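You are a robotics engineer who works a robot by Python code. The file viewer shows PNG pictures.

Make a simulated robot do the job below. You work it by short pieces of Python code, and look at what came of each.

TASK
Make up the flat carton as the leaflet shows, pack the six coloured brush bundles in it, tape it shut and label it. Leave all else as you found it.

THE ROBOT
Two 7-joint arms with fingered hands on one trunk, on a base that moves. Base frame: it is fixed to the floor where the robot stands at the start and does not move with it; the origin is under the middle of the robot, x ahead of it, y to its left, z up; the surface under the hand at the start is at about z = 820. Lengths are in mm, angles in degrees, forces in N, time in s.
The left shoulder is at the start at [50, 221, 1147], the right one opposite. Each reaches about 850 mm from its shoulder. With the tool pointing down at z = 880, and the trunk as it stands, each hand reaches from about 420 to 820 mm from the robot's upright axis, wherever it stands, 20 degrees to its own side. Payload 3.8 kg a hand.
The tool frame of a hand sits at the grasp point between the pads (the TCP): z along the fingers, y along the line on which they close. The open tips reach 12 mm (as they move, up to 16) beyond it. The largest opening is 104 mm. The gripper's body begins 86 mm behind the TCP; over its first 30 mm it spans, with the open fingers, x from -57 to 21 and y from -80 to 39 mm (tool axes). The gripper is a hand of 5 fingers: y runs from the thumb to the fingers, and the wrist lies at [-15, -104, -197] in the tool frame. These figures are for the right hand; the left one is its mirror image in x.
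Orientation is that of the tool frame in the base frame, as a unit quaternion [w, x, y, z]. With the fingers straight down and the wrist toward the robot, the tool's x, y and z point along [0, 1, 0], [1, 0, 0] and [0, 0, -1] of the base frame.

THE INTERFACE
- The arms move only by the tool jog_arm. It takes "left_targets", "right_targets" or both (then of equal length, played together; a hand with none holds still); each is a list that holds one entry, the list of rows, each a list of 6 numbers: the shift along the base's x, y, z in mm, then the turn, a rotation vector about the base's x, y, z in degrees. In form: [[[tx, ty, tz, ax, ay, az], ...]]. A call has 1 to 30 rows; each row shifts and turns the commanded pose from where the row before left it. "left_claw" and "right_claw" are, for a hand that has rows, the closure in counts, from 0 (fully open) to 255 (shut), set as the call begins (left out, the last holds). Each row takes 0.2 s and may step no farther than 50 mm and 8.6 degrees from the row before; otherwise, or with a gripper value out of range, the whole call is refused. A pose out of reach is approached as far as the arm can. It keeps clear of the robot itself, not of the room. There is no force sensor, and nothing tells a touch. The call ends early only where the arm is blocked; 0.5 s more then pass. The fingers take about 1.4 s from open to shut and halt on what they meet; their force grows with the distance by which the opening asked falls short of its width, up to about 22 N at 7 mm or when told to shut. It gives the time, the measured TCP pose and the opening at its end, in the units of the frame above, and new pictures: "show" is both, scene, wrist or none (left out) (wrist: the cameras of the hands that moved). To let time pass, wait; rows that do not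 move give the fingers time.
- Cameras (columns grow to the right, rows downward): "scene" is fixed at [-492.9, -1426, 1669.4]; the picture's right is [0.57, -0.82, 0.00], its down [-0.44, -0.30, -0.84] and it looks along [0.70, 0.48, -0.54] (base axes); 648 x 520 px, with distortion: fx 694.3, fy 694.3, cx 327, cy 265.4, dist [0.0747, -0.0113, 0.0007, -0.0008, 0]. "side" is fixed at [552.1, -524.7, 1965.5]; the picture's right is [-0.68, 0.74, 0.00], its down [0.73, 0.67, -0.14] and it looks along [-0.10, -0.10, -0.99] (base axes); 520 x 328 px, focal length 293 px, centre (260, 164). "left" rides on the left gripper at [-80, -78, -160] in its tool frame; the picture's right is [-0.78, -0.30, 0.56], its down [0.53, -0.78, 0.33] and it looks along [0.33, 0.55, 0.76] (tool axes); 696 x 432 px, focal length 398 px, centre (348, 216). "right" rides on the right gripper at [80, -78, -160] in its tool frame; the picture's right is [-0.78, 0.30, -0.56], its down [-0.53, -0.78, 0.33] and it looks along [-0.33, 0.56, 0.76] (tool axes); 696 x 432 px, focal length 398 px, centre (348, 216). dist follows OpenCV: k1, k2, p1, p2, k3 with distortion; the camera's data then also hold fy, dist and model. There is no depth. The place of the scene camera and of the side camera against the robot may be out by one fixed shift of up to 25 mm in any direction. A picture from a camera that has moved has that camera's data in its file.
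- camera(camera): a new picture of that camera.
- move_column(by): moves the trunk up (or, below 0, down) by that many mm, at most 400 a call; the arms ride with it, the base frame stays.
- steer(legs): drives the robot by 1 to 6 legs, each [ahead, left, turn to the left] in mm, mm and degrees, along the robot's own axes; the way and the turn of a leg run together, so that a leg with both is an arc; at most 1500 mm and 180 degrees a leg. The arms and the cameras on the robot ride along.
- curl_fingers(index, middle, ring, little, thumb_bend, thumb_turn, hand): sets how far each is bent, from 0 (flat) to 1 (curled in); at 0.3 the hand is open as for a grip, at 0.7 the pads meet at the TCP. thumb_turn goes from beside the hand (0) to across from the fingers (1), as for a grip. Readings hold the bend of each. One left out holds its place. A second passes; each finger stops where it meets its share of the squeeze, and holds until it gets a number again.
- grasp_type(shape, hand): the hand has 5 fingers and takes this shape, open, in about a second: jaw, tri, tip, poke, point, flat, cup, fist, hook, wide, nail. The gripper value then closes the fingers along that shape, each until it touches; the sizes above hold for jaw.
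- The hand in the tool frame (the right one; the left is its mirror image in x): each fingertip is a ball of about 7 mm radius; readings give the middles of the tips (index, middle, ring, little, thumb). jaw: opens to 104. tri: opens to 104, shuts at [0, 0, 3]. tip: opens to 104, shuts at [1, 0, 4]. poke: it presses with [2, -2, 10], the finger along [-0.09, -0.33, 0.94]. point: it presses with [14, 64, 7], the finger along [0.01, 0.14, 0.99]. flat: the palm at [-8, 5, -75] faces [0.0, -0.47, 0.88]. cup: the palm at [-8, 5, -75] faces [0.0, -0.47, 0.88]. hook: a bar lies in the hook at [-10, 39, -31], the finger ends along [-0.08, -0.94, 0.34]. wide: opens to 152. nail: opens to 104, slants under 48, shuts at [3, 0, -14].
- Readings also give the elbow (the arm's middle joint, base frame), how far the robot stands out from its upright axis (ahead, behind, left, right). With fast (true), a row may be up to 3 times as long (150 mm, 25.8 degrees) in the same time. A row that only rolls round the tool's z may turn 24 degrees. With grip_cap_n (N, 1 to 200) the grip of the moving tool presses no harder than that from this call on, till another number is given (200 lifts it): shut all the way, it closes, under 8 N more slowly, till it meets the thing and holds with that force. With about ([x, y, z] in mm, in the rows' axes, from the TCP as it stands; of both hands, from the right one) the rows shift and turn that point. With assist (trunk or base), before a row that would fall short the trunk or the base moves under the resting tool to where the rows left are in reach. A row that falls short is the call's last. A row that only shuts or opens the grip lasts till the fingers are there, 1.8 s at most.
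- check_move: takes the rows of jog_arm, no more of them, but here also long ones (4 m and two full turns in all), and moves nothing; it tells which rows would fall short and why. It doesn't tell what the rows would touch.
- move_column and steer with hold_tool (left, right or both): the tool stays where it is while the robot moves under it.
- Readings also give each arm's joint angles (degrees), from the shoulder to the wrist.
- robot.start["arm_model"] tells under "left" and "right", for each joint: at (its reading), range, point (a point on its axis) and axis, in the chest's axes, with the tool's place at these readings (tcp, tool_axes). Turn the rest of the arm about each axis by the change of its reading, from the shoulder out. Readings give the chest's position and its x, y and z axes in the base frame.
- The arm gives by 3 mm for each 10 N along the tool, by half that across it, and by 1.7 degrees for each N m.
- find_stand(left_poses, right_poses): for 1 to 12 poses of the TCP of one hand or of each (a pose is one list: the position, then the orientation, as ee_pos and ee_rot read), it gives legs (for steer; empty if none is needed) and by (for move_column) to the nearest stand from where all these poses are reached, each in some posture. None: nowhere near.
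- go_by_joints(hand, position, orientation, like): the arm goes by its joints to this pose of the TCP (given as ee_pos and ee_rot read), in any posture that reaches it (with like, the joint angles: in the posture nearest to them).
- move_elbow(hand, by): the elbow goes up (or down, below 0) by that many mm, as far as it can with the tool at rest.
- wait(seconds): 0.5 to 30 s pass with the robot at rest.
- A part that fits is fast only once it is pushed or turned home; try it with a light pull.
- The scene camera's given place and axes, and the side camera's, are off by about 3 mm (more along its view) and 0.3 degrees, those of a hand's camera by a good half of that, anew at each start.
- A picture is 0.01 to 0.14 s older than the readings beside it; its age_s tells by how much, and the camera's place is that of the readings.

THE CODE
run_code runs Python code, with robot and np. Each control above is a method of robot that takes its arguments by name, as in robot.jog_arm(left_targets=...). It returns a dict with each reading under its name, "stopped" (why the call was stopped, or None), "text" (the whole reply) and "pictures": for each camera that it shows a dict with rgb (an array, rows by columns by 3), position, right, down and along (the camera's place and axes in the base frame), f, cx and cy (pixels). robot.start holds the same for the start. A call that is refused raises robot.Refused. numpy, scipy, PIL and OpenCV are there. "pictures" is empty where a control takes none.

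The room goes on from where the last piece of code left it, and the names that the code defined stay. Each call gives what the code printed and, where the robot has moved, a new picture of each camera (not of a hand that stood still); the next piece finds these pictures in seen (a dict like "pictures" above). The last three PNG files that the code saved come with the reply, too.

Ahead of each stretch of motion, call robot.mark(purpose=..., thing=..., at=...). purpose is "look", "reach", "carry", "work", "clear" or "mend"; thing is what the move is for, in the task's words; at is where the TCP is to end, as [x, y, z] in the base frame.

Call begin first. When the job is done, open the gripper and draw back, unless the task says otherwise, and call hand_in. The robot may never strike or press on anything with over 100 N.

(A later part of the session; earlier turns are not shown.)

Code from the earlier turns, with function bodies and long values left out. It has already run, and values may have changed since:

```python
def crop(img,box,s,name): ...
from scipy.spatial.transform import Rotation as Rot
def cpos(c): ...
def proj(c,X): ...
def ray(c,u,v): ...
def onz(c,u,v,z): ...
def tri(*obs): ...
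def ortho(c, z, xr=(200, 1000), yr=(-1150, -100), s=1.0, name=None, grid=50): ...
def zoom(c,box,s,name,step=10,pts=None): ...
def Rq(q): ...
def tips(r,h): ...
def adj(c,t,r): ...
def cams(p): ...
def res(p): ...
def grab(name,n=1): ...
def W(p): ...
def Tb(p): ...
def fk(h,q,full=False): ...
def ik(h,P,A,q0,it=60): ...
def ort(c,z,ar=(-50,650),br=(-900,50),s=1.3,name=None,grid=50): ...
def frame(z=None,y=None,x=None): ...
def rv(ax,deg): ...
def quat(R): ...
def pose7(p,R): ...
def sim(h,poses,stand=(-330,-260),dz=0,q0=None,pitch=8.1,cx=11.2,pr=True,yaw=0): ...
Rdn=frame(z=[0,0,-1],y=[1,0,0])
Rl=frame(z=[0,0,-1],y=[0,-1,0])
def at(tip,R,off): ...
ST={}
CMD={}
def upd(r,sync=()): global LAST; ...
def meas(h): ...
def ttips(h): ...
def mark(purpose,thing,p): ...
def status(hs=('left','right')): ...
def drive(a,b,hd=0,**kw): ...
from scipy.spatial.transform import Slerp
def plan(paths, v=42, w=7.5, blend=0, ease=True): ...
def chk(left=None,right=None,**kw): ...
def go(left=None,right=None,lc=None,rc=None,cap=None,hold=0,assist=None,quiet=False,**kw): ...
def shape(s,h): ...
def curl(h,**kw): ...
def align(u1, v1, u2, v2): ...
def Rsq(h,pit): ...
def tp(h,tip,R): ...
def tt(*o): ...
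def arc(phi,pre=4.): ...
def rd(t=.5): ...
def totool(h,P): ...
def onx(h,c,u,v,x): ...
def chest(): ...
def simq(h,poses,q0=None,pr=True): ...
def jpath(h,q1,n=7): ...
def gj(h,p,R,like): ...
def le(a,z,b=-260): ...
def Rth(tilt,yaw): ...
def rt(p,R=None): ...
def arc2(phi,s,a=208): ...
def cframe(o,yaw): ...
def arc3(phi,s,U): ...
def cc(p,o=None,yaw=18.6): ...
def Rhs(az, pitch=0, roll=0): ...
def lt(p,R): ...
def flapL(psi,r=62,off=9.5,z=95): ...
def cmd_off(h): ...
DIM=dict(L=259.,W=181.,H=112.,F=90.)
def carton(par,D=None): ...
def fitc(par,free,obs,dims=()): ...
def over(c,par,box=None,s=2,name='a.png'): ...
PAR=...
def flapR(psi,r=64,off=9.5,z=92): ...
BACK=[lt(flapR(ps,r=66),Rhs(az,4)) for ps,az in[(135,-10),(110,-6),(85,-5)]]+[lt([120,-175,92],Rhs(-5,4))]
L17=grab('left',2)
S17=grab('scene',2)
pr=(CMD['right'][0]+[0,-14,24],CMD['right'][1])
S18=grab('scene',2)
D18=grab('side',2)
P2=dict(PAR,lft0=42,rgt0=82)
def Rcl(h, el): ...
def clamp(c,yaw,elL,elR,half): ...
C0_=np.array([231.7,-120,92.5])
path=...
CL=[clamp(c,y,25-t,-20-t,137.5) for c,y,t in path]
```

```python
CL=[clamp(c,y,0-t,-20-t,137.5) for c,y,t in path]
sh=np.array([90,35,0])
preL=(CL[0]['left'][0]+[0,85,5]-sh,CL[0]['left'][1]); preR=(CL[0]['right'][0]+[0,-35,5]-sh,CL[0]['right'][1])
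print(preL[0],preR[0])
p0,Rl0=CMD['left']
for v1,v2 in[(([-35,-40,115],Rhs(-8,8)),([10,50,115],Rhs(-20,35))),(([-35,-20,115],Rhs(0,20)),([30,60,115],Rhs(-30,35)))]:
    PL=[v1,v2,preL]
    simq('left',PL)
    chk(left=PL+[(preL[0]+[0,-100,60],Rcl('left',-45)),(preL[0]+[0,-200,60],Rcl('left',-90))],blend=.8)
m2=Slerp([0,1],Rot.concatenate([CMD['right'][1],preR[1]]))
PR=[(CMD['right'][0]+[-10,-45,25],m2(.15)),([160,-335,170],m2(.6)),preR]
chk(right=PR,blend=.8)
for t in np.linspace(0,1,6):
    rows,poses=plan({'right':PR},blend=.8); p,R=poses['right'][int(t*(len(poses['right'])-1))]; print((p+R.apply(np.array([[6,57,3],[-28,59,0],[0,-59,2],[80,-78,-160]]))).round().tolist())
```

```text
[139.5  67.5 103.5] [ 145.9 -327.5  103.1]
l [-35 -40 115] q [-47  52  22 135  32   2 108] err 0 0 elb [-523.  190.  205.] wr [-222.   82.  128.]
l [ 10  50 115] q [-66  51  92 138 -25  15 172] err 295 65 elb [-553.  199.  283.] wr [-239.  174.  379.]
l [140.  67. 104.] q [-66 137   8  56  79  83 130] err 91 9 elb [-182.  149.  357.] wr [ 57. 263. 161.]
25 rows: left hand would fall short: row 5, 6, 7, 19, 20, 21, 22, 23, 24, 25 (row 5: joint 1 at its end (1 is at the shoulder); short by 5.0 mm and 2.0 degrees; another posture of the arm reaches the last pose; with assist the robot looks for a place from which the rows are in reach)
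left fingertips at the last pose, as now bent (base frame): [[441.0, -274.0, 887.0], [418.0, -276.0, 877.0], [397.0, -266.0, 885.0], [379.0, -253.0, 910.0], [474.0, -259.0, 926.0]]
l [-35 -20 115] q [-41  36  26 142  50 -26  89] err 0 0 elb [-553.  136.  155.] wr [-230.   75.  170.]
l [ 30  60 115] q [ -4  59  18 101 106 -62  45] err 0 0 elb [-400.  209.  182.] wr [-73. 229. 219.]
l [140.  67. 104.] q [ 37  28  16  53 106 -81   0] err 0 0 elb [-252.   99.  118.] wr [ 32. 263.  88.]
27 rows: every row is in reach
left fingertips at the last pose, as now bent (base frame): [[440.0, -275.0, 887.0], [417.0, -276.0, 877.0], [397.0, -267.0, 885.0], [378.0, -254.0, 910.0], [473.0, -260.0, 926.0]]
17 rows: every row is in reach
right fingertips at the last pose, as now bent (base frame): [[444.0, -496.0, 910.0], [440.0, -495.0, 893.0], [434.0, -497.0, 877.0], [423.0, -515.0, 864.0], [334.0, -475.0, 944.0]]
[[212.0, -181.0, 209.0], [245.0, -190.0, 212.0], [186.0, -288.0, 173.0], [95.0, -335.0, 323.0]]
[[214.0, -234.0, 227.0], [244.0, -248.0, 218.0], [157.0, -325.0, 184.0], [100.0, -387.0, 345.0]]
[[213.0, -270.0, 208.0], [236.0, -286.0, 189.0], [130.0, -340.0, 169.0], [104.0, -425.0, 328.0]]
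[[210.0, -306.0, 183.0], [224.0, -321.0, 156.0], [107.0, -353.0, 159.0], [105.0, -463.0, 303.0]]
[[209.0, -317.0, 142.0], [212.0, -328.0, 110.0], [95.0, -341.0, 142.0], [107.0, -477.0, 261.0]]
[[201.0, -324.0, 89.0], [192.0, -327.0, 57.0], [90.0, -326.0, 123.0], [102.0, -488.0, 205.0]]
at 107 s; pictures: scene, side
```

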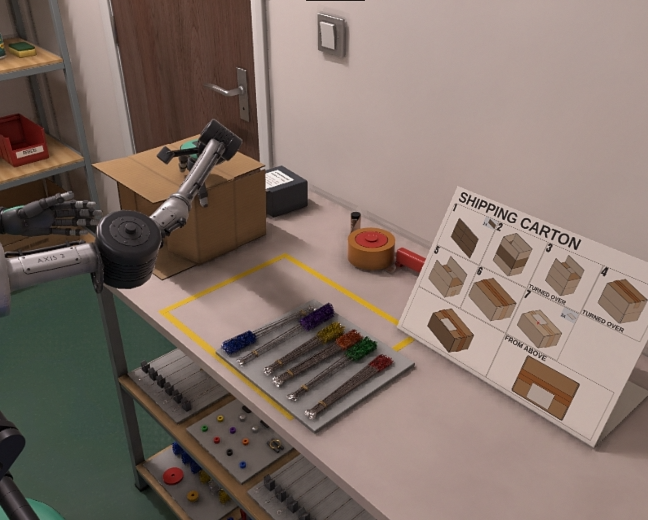

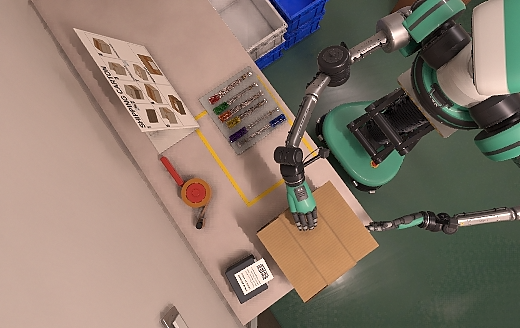

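```python
mark('reach','carton',CL[0]['right'][0])
shape('jaw','left')
go(PL,PR,lc=60,rc=60,blend=.8)
r=drive(-448.8+90,-268.5+35); status(); print(ST['left_fingertips'],ST['right_fingertips'])
```

```text
left jaw [0.27, 0.28, 0.25, 0.27, 0.32, 0.89] [[-5.8, 63.2, 0.5], [11.0, 63.2, 3.9], [28.6, 66.9, -1.8], [44.1, 59.0, -20.7], [-10.3, -53.4, 4.6]]
left p [141.4  67.7 103.2] dev [ 1.9  0.2 -0.3] [-0.2  0.2 -0.4] w 81.6 q [ 38  44 -14  51 138 -70  -8] elb [-270.  150.  153.]
right p [ 146.4 -327.3  103.5] dev [0.5 0.1 0.4] [-0.2  0.3 -0.4] w 80.4 q [ 52  47 -59  87 135 -22  28] elb [-237. -684.  181.]
stand [-360.6 -236.4] -0.29999999999999893
left p [229.4  99.3 104.3] dev [0. 0. 0.] [0. 0. 0.] w 81.6 q [ 37  44 -14  52 138 -70  -8] elb [-177.  182.  154.]
right p [ 234.  -296.9  102.8] dev [0. 0. 0.] [0. 0. 0.] w 80.4 q [ 52  46 -59  87 135 -22  28] elb [-151. -652.  180.]
[[-6.2, 46.7, 3.7], [10.7, 46.5, 4.3], [28.4, 47.8, 0.0], [41.5, 45.1, -12.7], [-0.1, -48.7, 2.6]] [[5.7, 45.9, 4.0], [-11.1, 46.9, 3.7], [-27.8, 47.4, 0.0], [-41.1, 47.6, -14.3], [-0.8, -47.0, 2.6]]
at 117 s; pictures: scene, right, left, side
```

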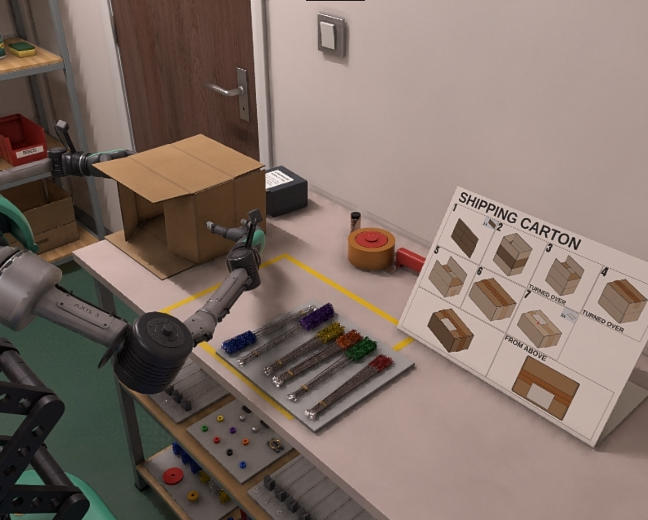

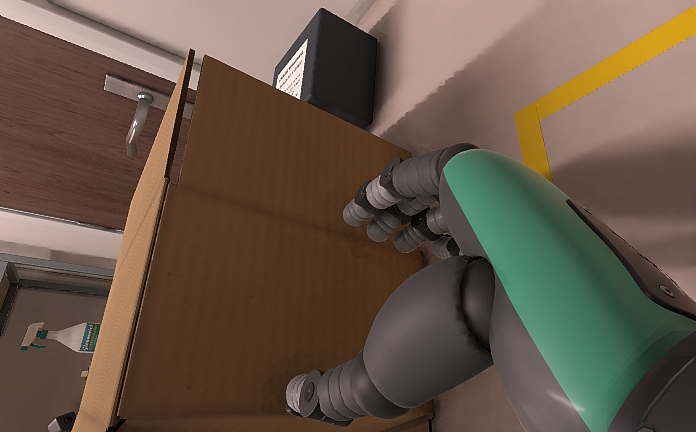

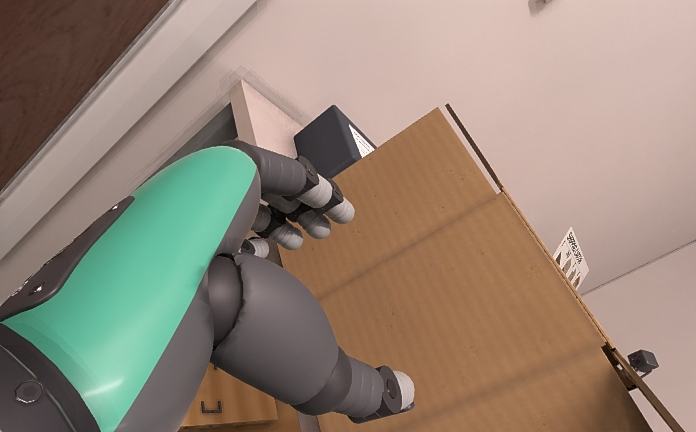

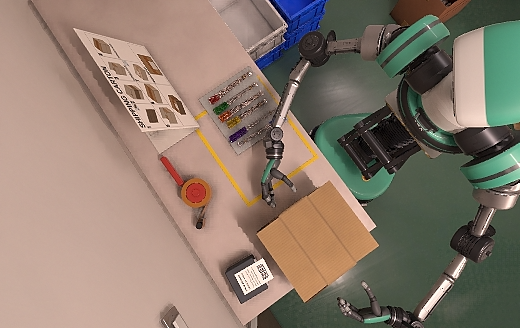

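```python
V={k:grab(k,2) for k in('scene','side','left','right')}; S,D,Lc,Rc=V['scene'],V['side'],V['left'],V['right']
obs=[('top0T',S,92.5,164),('top0R',S,152.5,202.5),('top1T',S,202,134),('top1R',S,264.5,165),('rgt1B',S,266,234),('bot0B',S,163,279),('bot0O',S,103.5,237),
('top0T',D,378.5,245),('top0R',D,329,180),('top1T',D,304.5,302.5),('top1R',D,256,234),
('rgt1R',Rc,204,54),('top1R',Rc,194,49),('rgt1Rc',Rc,177,183),('rgt0Rc',Rc,121,418),
('lft1T',Lc,438,107),('top1T',Lc,447,104),('lft1Tc',Lc,497,194),('lft0Tc',Lc,601,347)]
PAR=fitc(dict(PAR,lft0=42,rgt0=82),['a','b','z','yaw','phi','top0','top1','rgt1','lft1'],obs)
over(Rc,PAR); over(Lc,PAR,name='b.png')
```

```text
{'a': 231.2, 'b': -121.2, 'z': 92.4, 'yaw': 0.9, 'phi': 87.2, 'top0': -5.5, 'top1': -1.1, 'rgt1': 0.0, 'lft1': -1.4} {} res [5.0, 1.0, 6.0, 1.0, 1.0, 3.0, 1.0, 1.0, 1.0, 2.0, 2.0, 3.0, 2.0, 3.0, 3.0, 0.0, 3.0, 1.0, 3.0]
at 117 s; pictures: a.png, b.png
```

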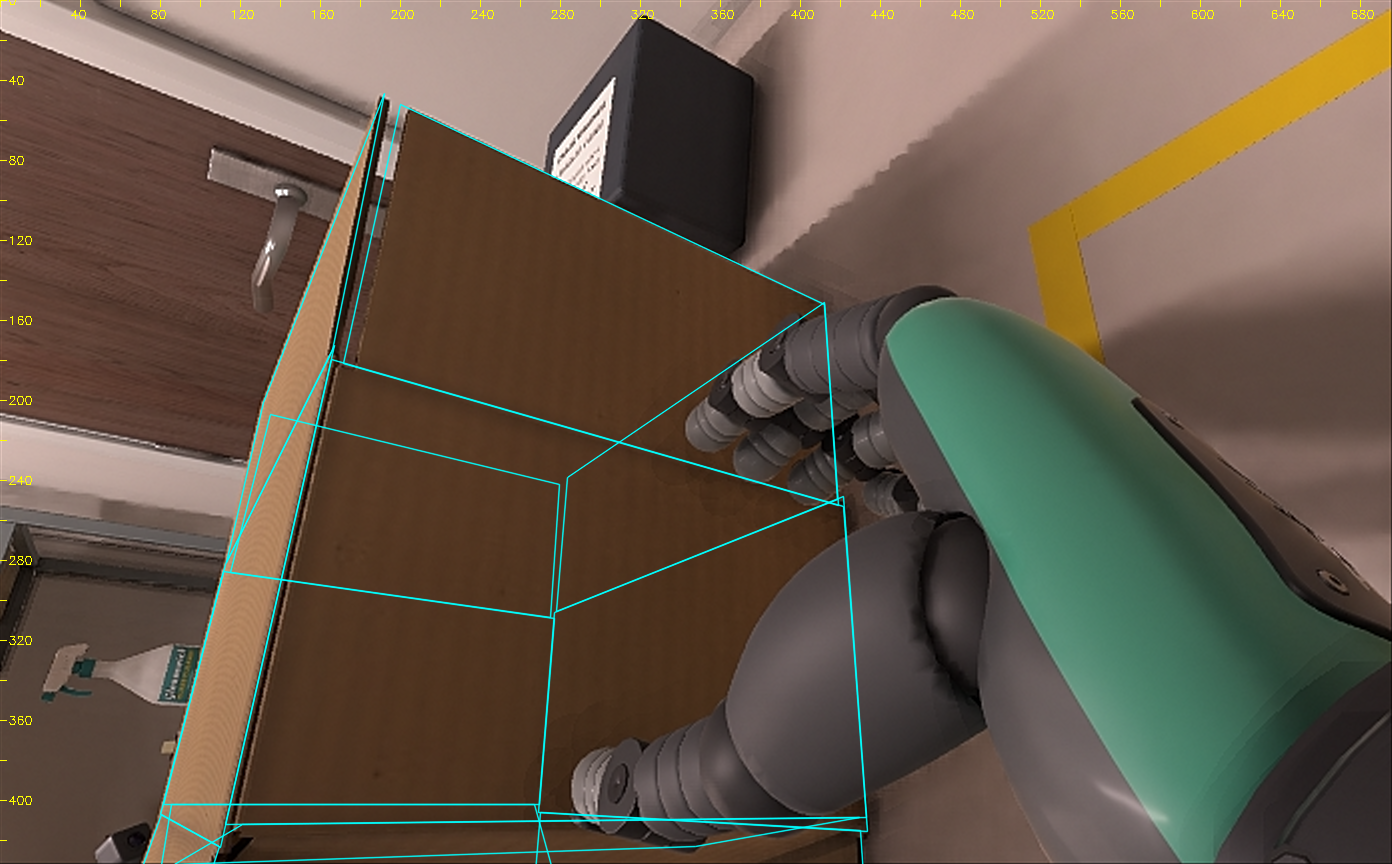

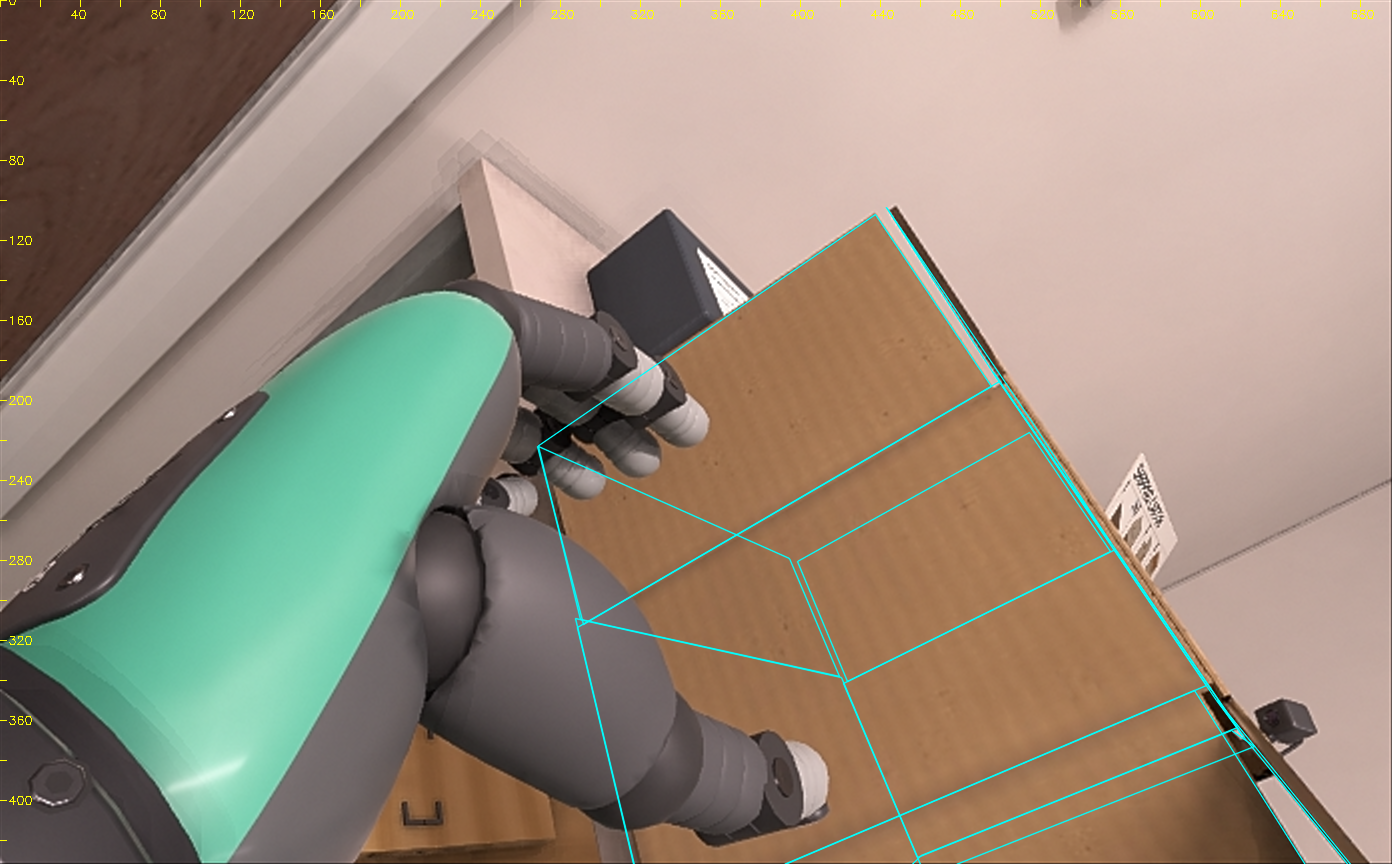

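```python
C0_=np.array([231.2,-121.2,92.5])
path=[(C0_,0.9,0),(C0_+[-3,-5,45],0.8,3),([220,-150,180],.6,22),([210,-205,192],.3,52),([202,-255,180],0,80),([200,-265,160],0,90),([200,-265,147],0,90)]
def clpath(half): return [clamp(c,y,0-t,-20-t,half) for c,y,t in path]
CL=clpath(137.5); c1=clamp(C0_,.9,0,-20,148)
chk([c1['left']]+[x['left'] for x in CL],[c1['right']]+[x['right'] for x in CL],blend=.5)
mark('reach','carton',CL[0]['right'][0])
go([c1['left']],[c1['right']],lc=75,rc=75,v=30,quiet=True)
go([CL[0]['left']],[CL[0]['right']],v=6)
print(ttips('left'),ttips('right'))
```

```text
16 rows: every row is in reach
left fingertips at the last pose, as now bent (base frame): [[497.0, -311.0, 921.0], [480.0, -307.0, 920.0], [464.0, -300.0, 919.0], [454.0, -284.0, 922.0], [491.0, -309.0, 1015.0]]
right fingertips at the last pose, as now bent (base frame): [[424.0, -567.0, 921.0], [408.0, -563.0, 926.0], [391.0, -564.0, 930.0], [375.0, -575.0, 935.0], [449.0, -573.0, 1010.0]]
left p [230.4  25.1  98.5] dev [1.4 8.8 0. ] [ 0.1  0.2 -0.1] w 67.6 q [ 30  41 -13  68 135 -57  -4] elb [-199.  172.  133.]
right p [ 238.2 -265.7  100.6] dev [ 2.7 -7.   2.5] [ 0.3 -0.2 -0.2] w 73.7 q [ 53  43 -61  86 133 -20  30] elb [-137. -637.  170.]
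[[268.2  21.8 104.1]
 [273.6  23.2  87.7]
 [273.9  25.8  70.5]
 [276.   39.4  55. ]
 [189.5  21.4  98.6]] [[ 281.2 -260.9   91.4]
 [ 275.7 -261.9   74.8]
 [ 270.6 -264.5   59.9]
 [ 267.1 -279.9   45.1]
 [ 194.7 -263.6  116.3]]
at 119 s; pictures: scene, right, left, side
```

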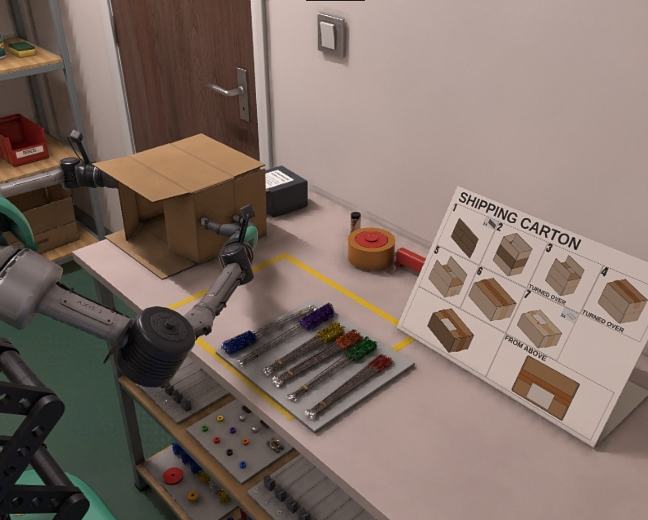

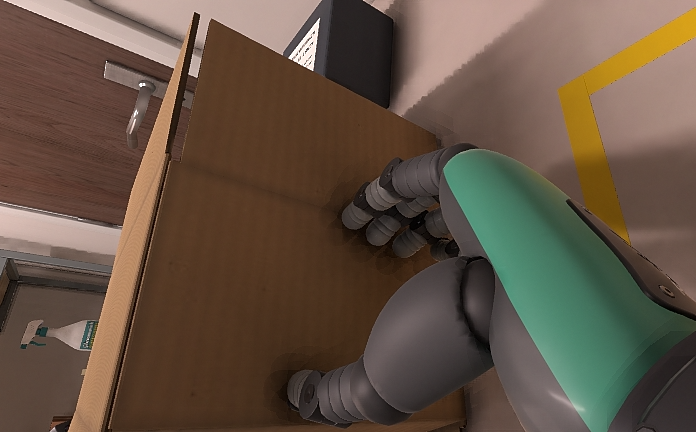

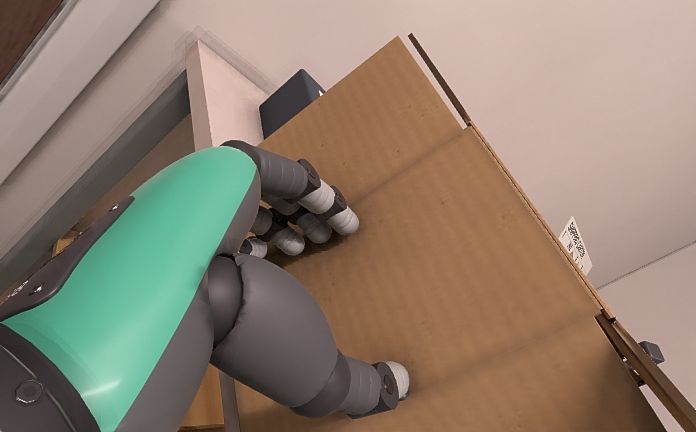

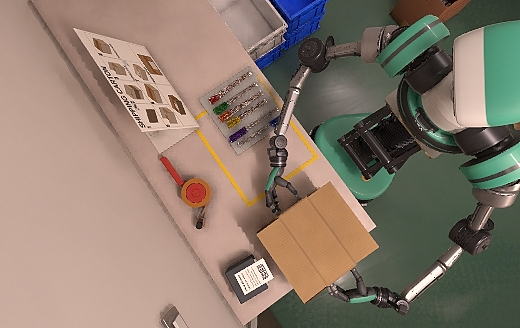

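```python
CL=clpath(141)
mark('carry','carton',CL[-1]['right'][0])
go([x['left'] for x in CL[:-1]],[x['right'] for x in CL[:-1]],blend=.5,v=32,w=6.5)
V={k:grab(k,1) for k in('scene','side','left','right')}
P2=dict(PAR,a=200,b=-265,z=160,yaw=0,pitch=90); over(V['scene'],P2,(130,100,370,330),4.5,'a.png')
```

```text
left p [ 208.4 -117.2  157.6] dev [ 2.4  6.8 -2.4] [0.1 0.  0.3] w 71.6 q [ 67  48 -54  80 117 -76 111] elb [-119.  190.  230.]
right p [ 206.4 -408.   158.2] dev [ 0.7 -2.   0.3] [-0.1 -0.2 -0.2] w 77.6 q [ 93  48 -93  61 146 -86 108] elb [ -94. -655.  305.]
at 123 s; pictures: scene, right, left, side, a.png
```

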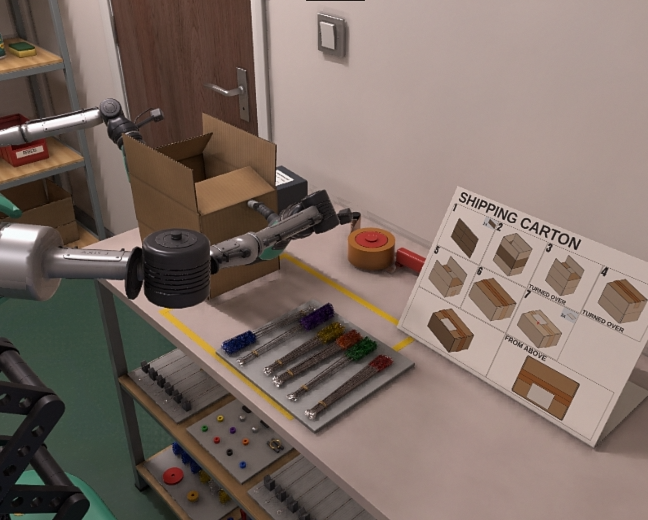

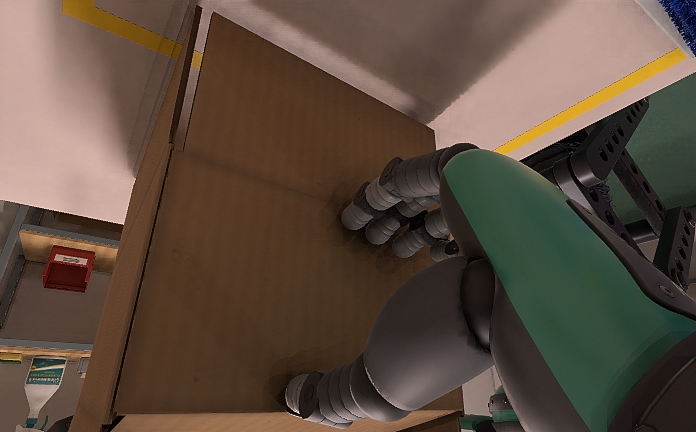

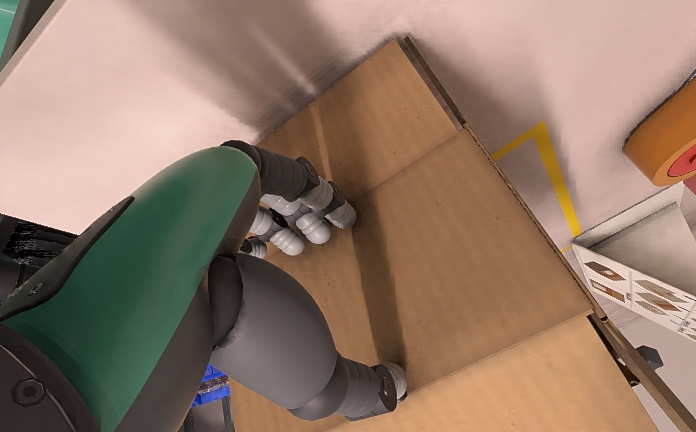

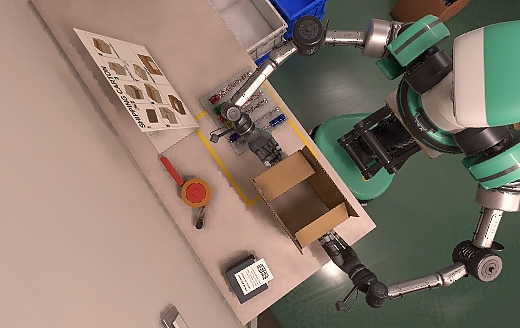

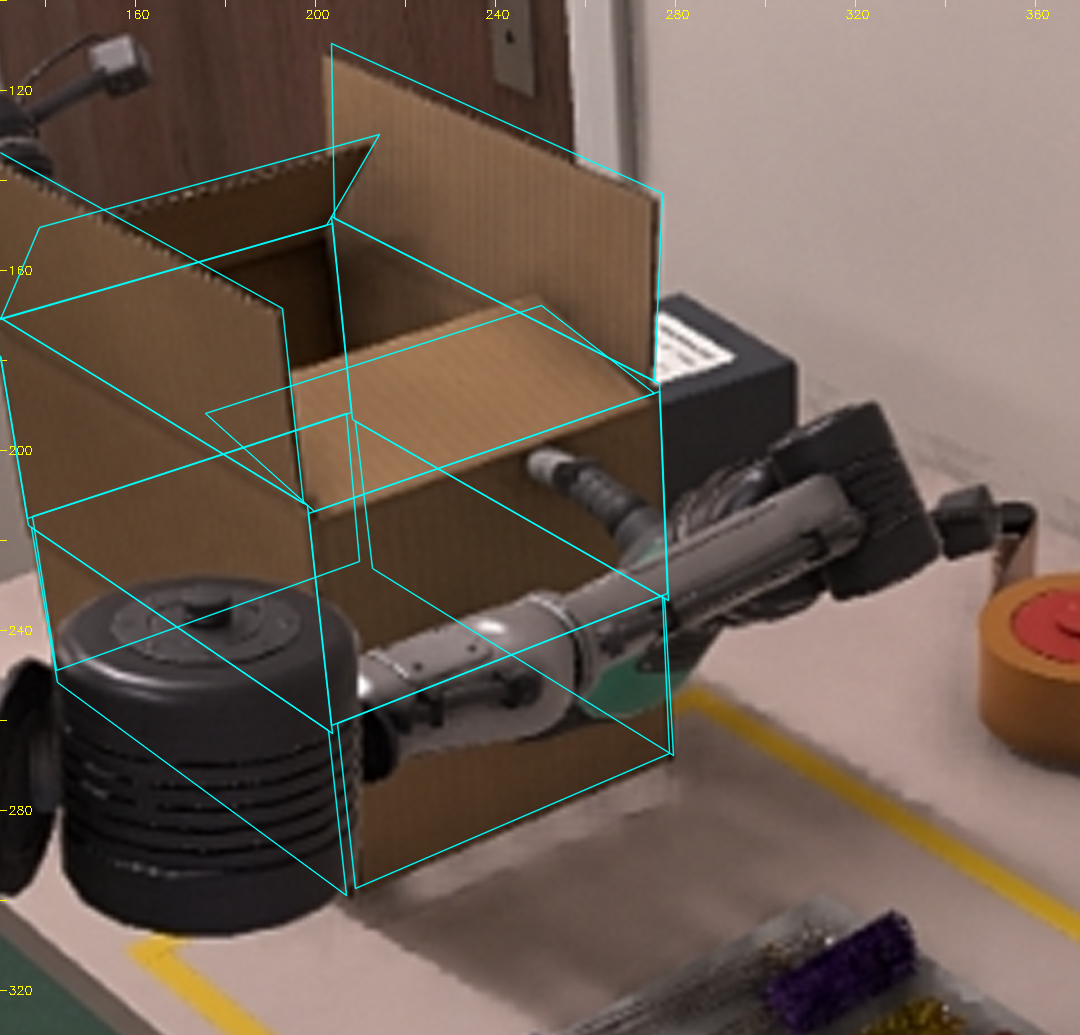

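```python
c2=clamp([200,-265,149.5],0,-90,-110,141)
go([c2['left']],[c2['right']],v=6)
def halfway(R0,R1,pick):
    v=(R1*R0.inv()).as_rotvec(); n=np.linalg.norm(v); a=Rot.from_rotvec(v/2)*R0; b=Rot.from_rotvec(-v/n*(2*np.pi-n)/2)*R0
    return a if pick(a)>pick(b) else b
def sl(R0,R1,t): return Slerp([0,1],Rot.concatenate([R0,R1]))(t)
R0_=CMD['left'][1]; Rm=halfway(R0_,Rl,lambda R:R.apply([0,1,0])[0])
THL=np.array([0,-59,2.])
def lth(inw,up,a=222,hb=-133,hz=199.5,R=Rl): return (at([a,hb-inw,hz+up],R,THL),R)
PL=[(np.array([206,-85,160.]),sl(R0_,Rm,.1)),(np.array([208,-70,250.]),Rm),(np.array([218,-170,315.]),sl(Rm,Rl,.8)),lth(28,80)]
PRESS=[lth(41,54),lth(55,38),lth(66,22),lth(71,9)]
simq('left',PL+PRESS[-1:]); chk(left=PL+PRESS,blend=1)
rows,poses=plan({'left':PL},blend=1)
for p,R in poses['left'][::3]: print((p+R.apply(np.array([[-6,57,3],[28,59,0],[0,-59,2],[-80,-78,-160]]))).round().tolist())
```

```text
left p [ 208.9 -118.4  147.8] dev [ 2.9  5.6 -1.7] [0.4 0.  0.1] w 71.8 q [ 66  48 -54  79 116 -75 110] elb [-116.  182.  230.]
right p [ 207.7 -408.9  148.1] dev [ 2.  -2.9  0.7] [ 0.2 -0.2 -0.3] w 73.5 q [ 92  47 -93  60 146 -86 106] elb [ -96. -651.  300.]
l [206. -85. 160.] q [ 65  47 -48  74 115 -83  98] err 0 0 elb [-118.  184.  228.] wr [202. 113. 263.]
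l [208. -70. 250.] q [  92   31  -60   44  113 -102   17] err 0 0 elb [-47. 114. 317.] wr [274.  91. 390.]
l [ 218. -170.  315.] q [104  18 -63  47 108 -97 -36] err 0 0 elb [-28.  50. 374.] wr [253. -60. 507.]
l [ 222. -220.  282.] q [101  17 -64  55 105 -89 -47] err 0 0 elb [-24.  43. 355.] wr [ 237. -116.  479.]
l [ 222. -263.  210.] q [ 94  14 -67  58 102 -81 -47] err 0 0 elb [-20.  28. 321.] wr [ 237. -159.  408.]
27 rows: every row is in reach
left fingertips at the last pose, as now bent (base frame): [[463.0, -484.0, 1027.0], [480.0, -487.0, 1028.0], [496.0, -491.0, 1031.0], [511.0, -496.0, 1045.0], [489.0, -399.0, 1028.0]]
[[214.0, -112.0, 97.0], [181.0, -107.0, 94.0], [203.0, -110.0, 213.0], [289.0, 48.0, 235.0]]
[[228.0, -89.0, 125.0], [199.0, -76.0, 113.0], [188.0, -81.0, 234.0], [303.0, 50.0, 284.0]]
[[239.0, -93.0, 157.0], [218.0, -73.0, 138.0], [175.0, -70.0, 251.0], [304.0, 28.0, 334.0]]
[[245.0, -98.0, 190.0], [236.0, -74.0, 167.0], [167.0, -57.0, 266.0], [291.0, 7.0, 383.0]]
[[246.0, -108.0, 224.0], [250.0, -83.0, 200.0], [165.0, -45.0, 278.0], [266.0, -11.0, 425.0]]
[[244.0, -144.0, 253.0], [260.0, -122.0, 232.0], [171.0, -60.0, 287.0], [235.0, -49.0, 456.0]]
[[238.0, -182.0, 281.0], [264.0, -165.0, 265.0], [183.0, -81.0, 297.0], [202.0, -80.0, 477.0]]
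[[228.0, -216.0, 305.0], [260.0, -208.0, 297.0], [199.0, -104.0, 309.0], [169.0, -102.0, 489.0]]
[[218.0, -267.0, 285.0], [252.0, -268.0, 287.0], [218.0, -151.0, 286.0], [145.0, -135.0, 452.0]]
at 124 s; pictures: scene, right, left, side
```

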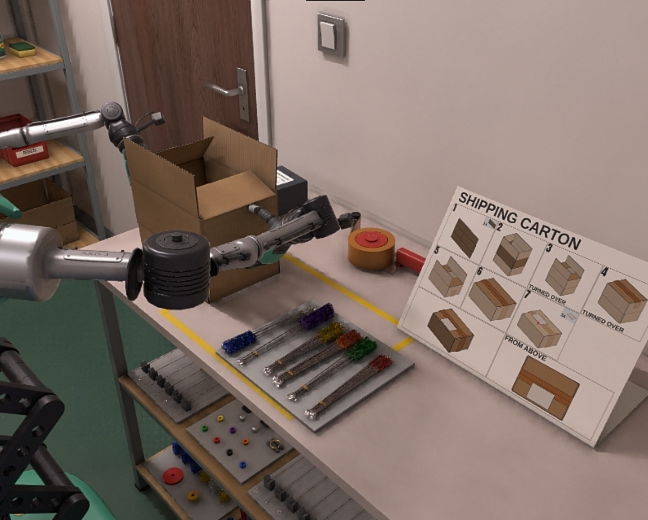

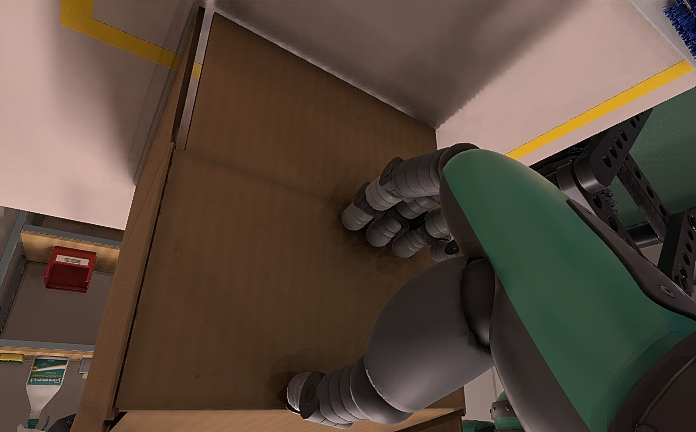

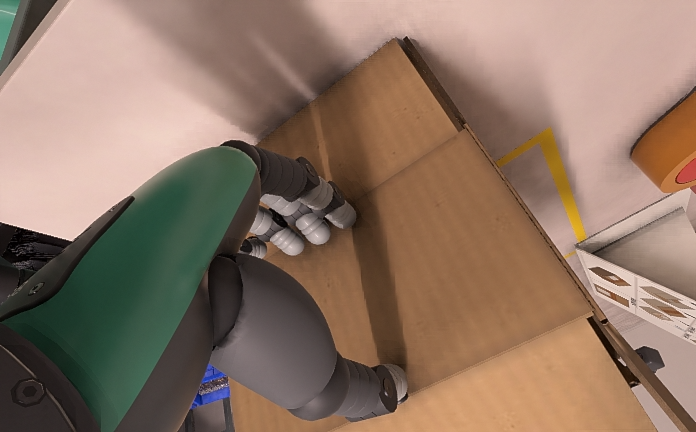

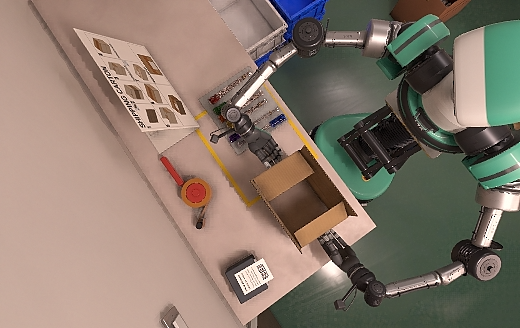

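```python
mark('reach','short flaps',PL[-1][0])
go([(CMD['left'][0]+[0,22,0],CMD['left'][1])],[(CMD['right'][0]+[0,-4.5,0],CMD['right'][1])],v=14,quiet=True)
PL=[(np.array([202,-80,170.]),sl(R0_,Rm,.15)),(np.array([198,-70,255.]),Rm),(np.array([206,-170,318.]),sl(Rm,Rl,.8)),lth(28,80,a=216)]
go(left=PL,blend=1,lc=0)
V={k:grab(k,2) for k in('scene','side','left','right')}; S,D,Lc,Rc=V['scene'],V['side'],V['left'],V['right']
zoom(S,(110,100,310,320),5.5,'a.png'); zoom(D,(240,135,380,270),8,'b.png')
```

```text
left p [ 216.3 -220.   279.5] dev [ 0.3  0.  -2. ] [ 0.1 -0.2  0.1] w 96.8 q [ 96  15 -54  59  96 -94 -45] elb [-21.  39. 330.]
at 132 s; pictures: scene, left, side, a.png, b.png
```

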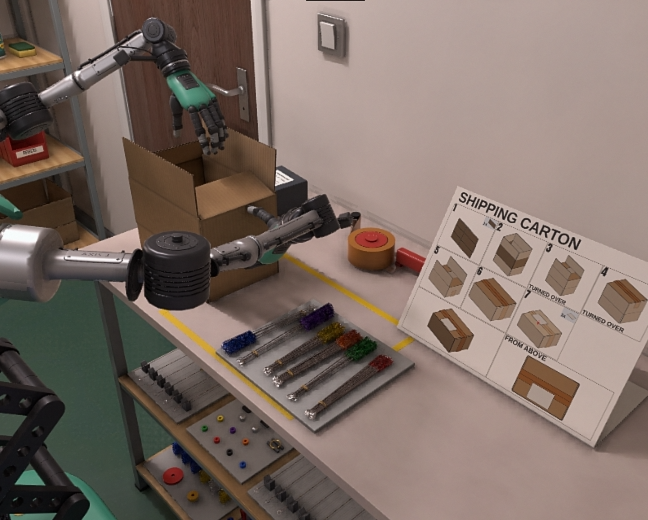

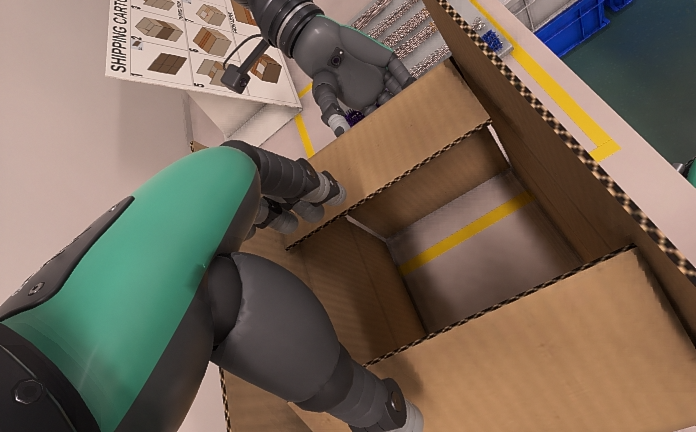

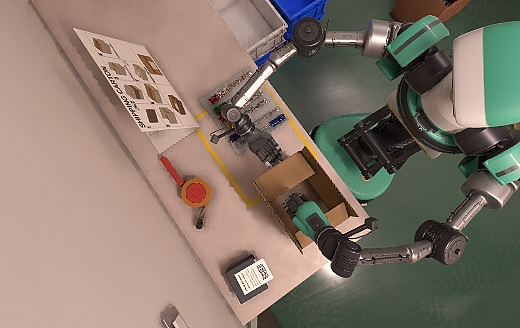

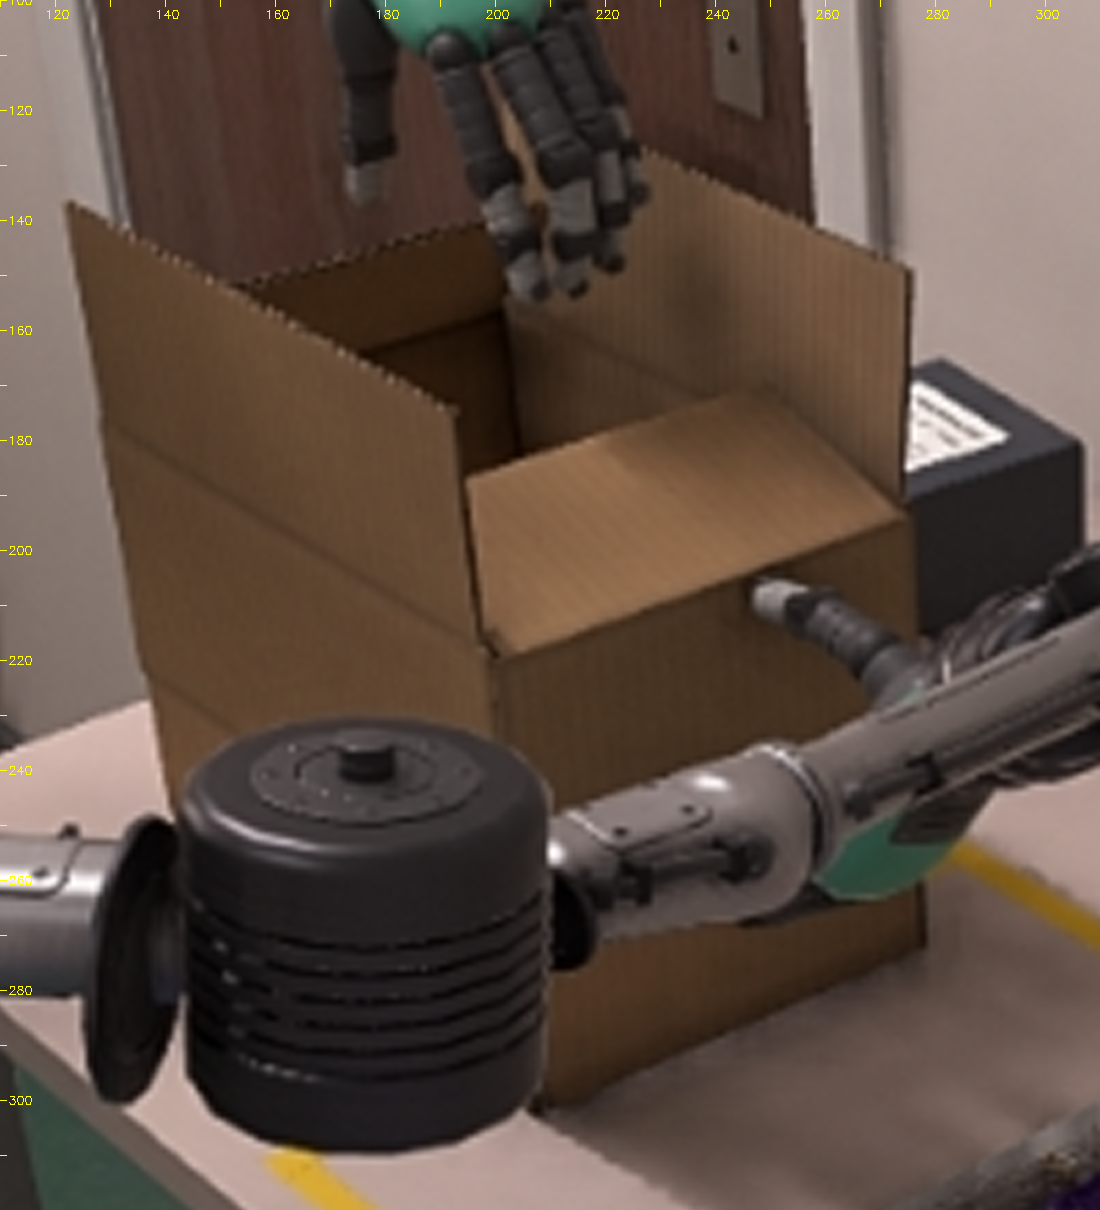

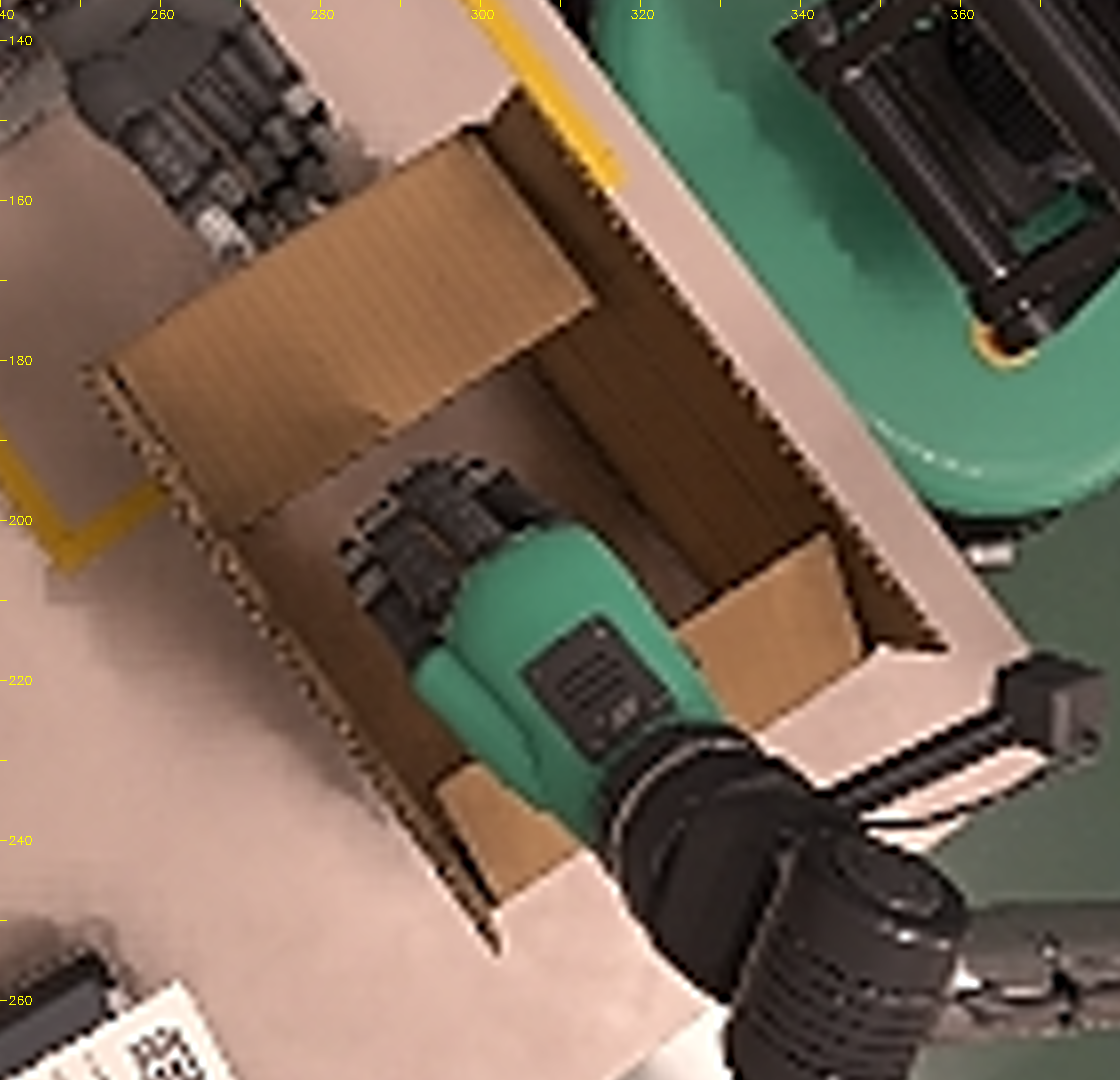

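```python
DIM.update(L=265.,W=184.)
obs=[('bot0O',S,122.3,136.5),('bot0B',S,193,174.5),('top0R',S,275.8,149),('rgt0R',S,248.5,170),('top0Rc',S,275.3,193),('bot0Bc',S,198,217.5),('rgt1R',S,278.5,272),('bot1B',S,207,302),
('bot0O',D,358.3,216),('bot0B',D,304.8,146),('top0R',D,250.5,181),('top0T',D,302.3,254.5),('rgt0B',D,314.5,172.3),('rgt0R',D,269.5,201.7),('lft0O',D,343.3,201.3),('lft0T',D,294.3,233.7),('lft0Oc',D,348.5,216.5),
('rgt0B',Lc,490,122),('lft0O',Lc,635,246),('rgt0Bc',Lc,449,58),('rgt0R',Lc,286,247)]
PAR=fitc(dict(a=200,b=-265,z=146.5,pitch=90,phi=87,lft0=42,rgt0=80,top0=-5),['a','b','z','yaw','pitch','phi','top0','bot0','lft0','rgt0'],obs)
over(Lc,PAR); P_,_=carton(PAR)
for k in('lft0Oc','lft0Tc','rgt0Bc','rgt0Rc','bot0Oc','bot0Bc','top0Rc','top0Tc'): print(k,P_[k])
```

```text
{'a': 199.7, 'b': -260.8, 'z': 146.1, 'yaw': 0.5, 'pitch': 90.1, 'phi': 87.3, 'top0': -4.8, 'bot0': -0.2, 'lft0': 42.5, 'rgt0': 76.1} {} res [2.0, 2.0, 1.0, 3.0, 5.0, 1.0, 1.0, 4.0, 3.0, 4.0, 4.0, 2.0, 2.0, 6.0, 2.0, 3.0, 3.0, 4.0, 2.0, 2.0, 4.0]
lft0Oc [ 109.7 -124.9  199.2]
lft0Tc [ 287.6 -131.7  198.9]
rgt0Bc [ 112.  -389.9  199.2]
rgt0Rc [ 289.8 -396.7  198.9]
bot0Oc [ 106.7 -127.8  203.2]
bot0Bc [ 109.  -386.8  203.2]
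top0Rc [ 292.8 -393.8  202.9]
top0Tc [ 290.6 -134.8  202.9]
at 132 s; pictures: a.png
```

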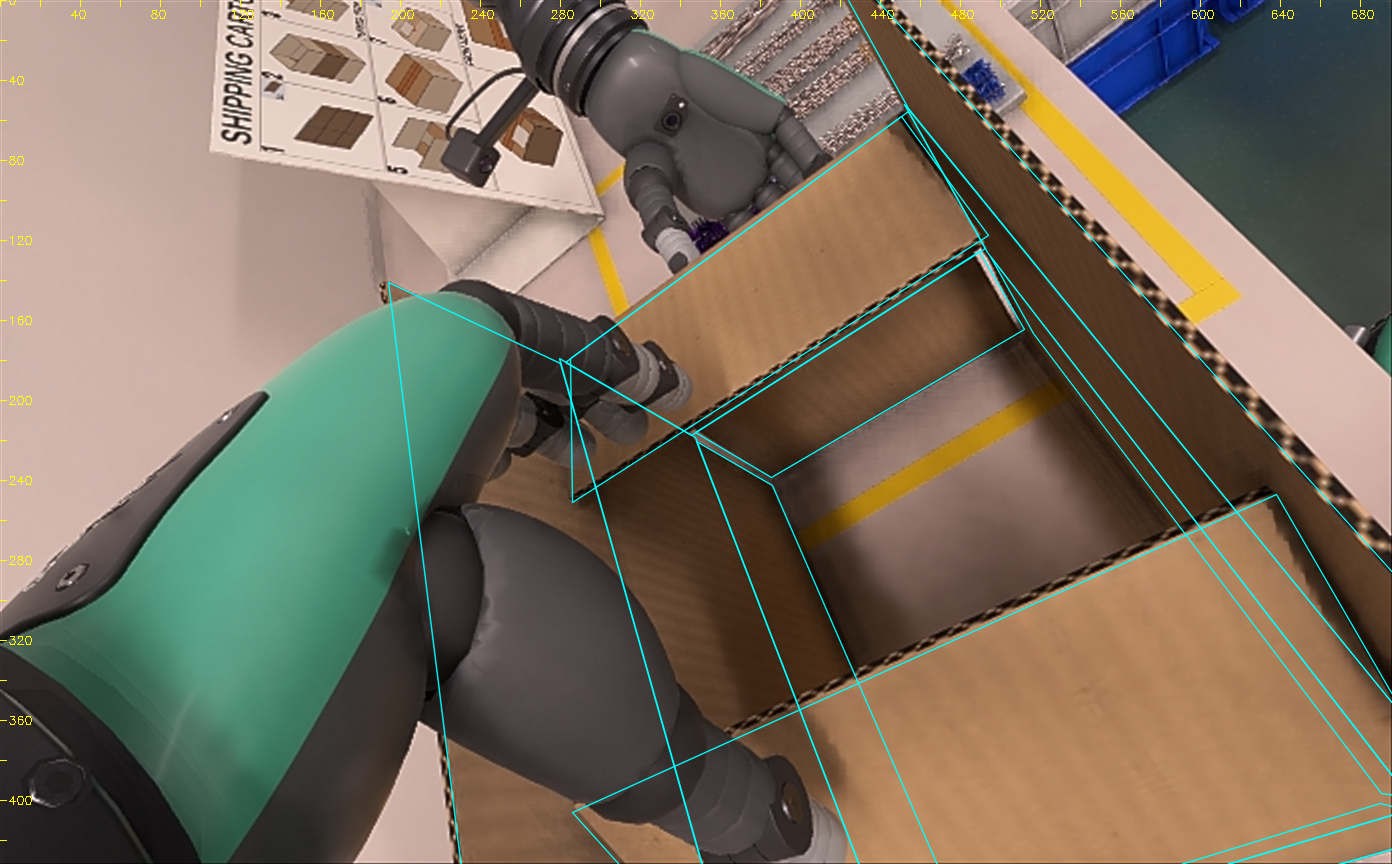

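```python
PRESS=[lth(i,u,a=218,hb=-129) for i,u in[(41,56),(55,39),(66,22),(72,4)]]
mark('work','short flaps',PRESS[-1][0])
go(left=PRESS,blend=.3,v=18)
print(ttips('left'))
BK=np.array([0,0,3.])
def nearflap(psi,b,hinge=(109.5,203),r=72,off=16,pit=None):
    f=np.radians(psi); pit=62-psi*0.42 if pit is None else pit
    R=rv('b',-pit)*Rdn
    return (at([hinge[0]+r*np.sin(f)-off*np.cos(f),b,hinge[1]+r*np.cos(f)+off*np.sin(f)],R,BK),R)
R0_=CMD['right'][1]; pre=nearflap(0,-312,off=34)
print(np.degrees((pre[1]*R0_.inv()).magnitude()))
Rm=rv('z',-30)*rv('a',-15)*Rcl('right',-10)
PR=[(CMD['right'][0]+[-5,-30,10],sl(R0_,Rm,.1)),(np.array([110,-465,215.]),Rm),(np.array([45,-390,262.]),sl(Rm,pre[1],.7)),pre]
FN=[nearflap(p,-312) for p in(0,15,30,45,60)]
simq('right',PR+FN[::2]); chk(right=PR+FN,blend=1)
```

```text
left p [ 218.3 -259.7  208.2] dev [0.3 0.3 2.7] [ 0.3 -0.3  0.3] w 101.7 q [ 89  12 -56  61  91 -86 -45] elb [-23.  24. 293.]
[[ 212.8 -317.8  205.2]
 [ 229.5 -318.9  203.9]
 [ 246.3 -318.3  207.3]
 [ 261.7 -316.7  226.8]
 [ 217.9 -197.   208.7]]
174.3454452794258
r [ 201. -440.  157.] q [ 75  52 -61  69 123 -89 110] err 0 0 elb [-125. -670.  260.] wr [ 201. -631.  275.]
r [ 110. -465.  215.] q [ 104  104 -108  139   30  -18  142] err 0 0 elb [-357. -743.  312.] wr [ -76. -577.  269.]
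r [  45. -390.  262.] q [ 88 147 -95 144 -16 -35 123] err 417 40 elb [-540. -636.  361.] wr [-222. -684.  286.]
r [  73. -312.  276.] q [ 77 147 -91 144 -34 -58 105] err 566 59 elb [-528. -636.  406.] wr [-225. -685.  286.]
r [  91. -312.  276.] q [ 84 147 -91 144 -27 -63 104] err 592 63 elb [-536. -636.  380.] wr [-220. -685.  298.]
r [ 129. -312.  275.] q [105 147 -94 144   3 -65  94] err 614 69 elb [-540. -636.  294.] wr [-215. -684.  319.]
r [ 162. -312.  255.] q [107 147 -95 144  20 -78  94] err 638 84 elb [-539. -636.  286.] wr [-215. -684.  322.]
31 rows: right hand would fall short: row 14, 15, 16, 17, 18, 19, 20, 21, 22, 23 (row 14: joint 4 at its end (1 is at the shoulder); short by 5.0 mm and 2.0 degrees; another posture of the arm reaches the last pose; with assist the robot looks for a place from which the rows are in reach)
right fingertips at the last pose, as now bent (base frame): [[447.0, -477.0, 1099.0], [444.0, -494.0, 1100.0], [438.0, -509.0, 1103.0], [429.0, -523.0, 1115.0], [377.0, -468.0, 1048.0]]
at 134 s; pictures: scene, left, side
```

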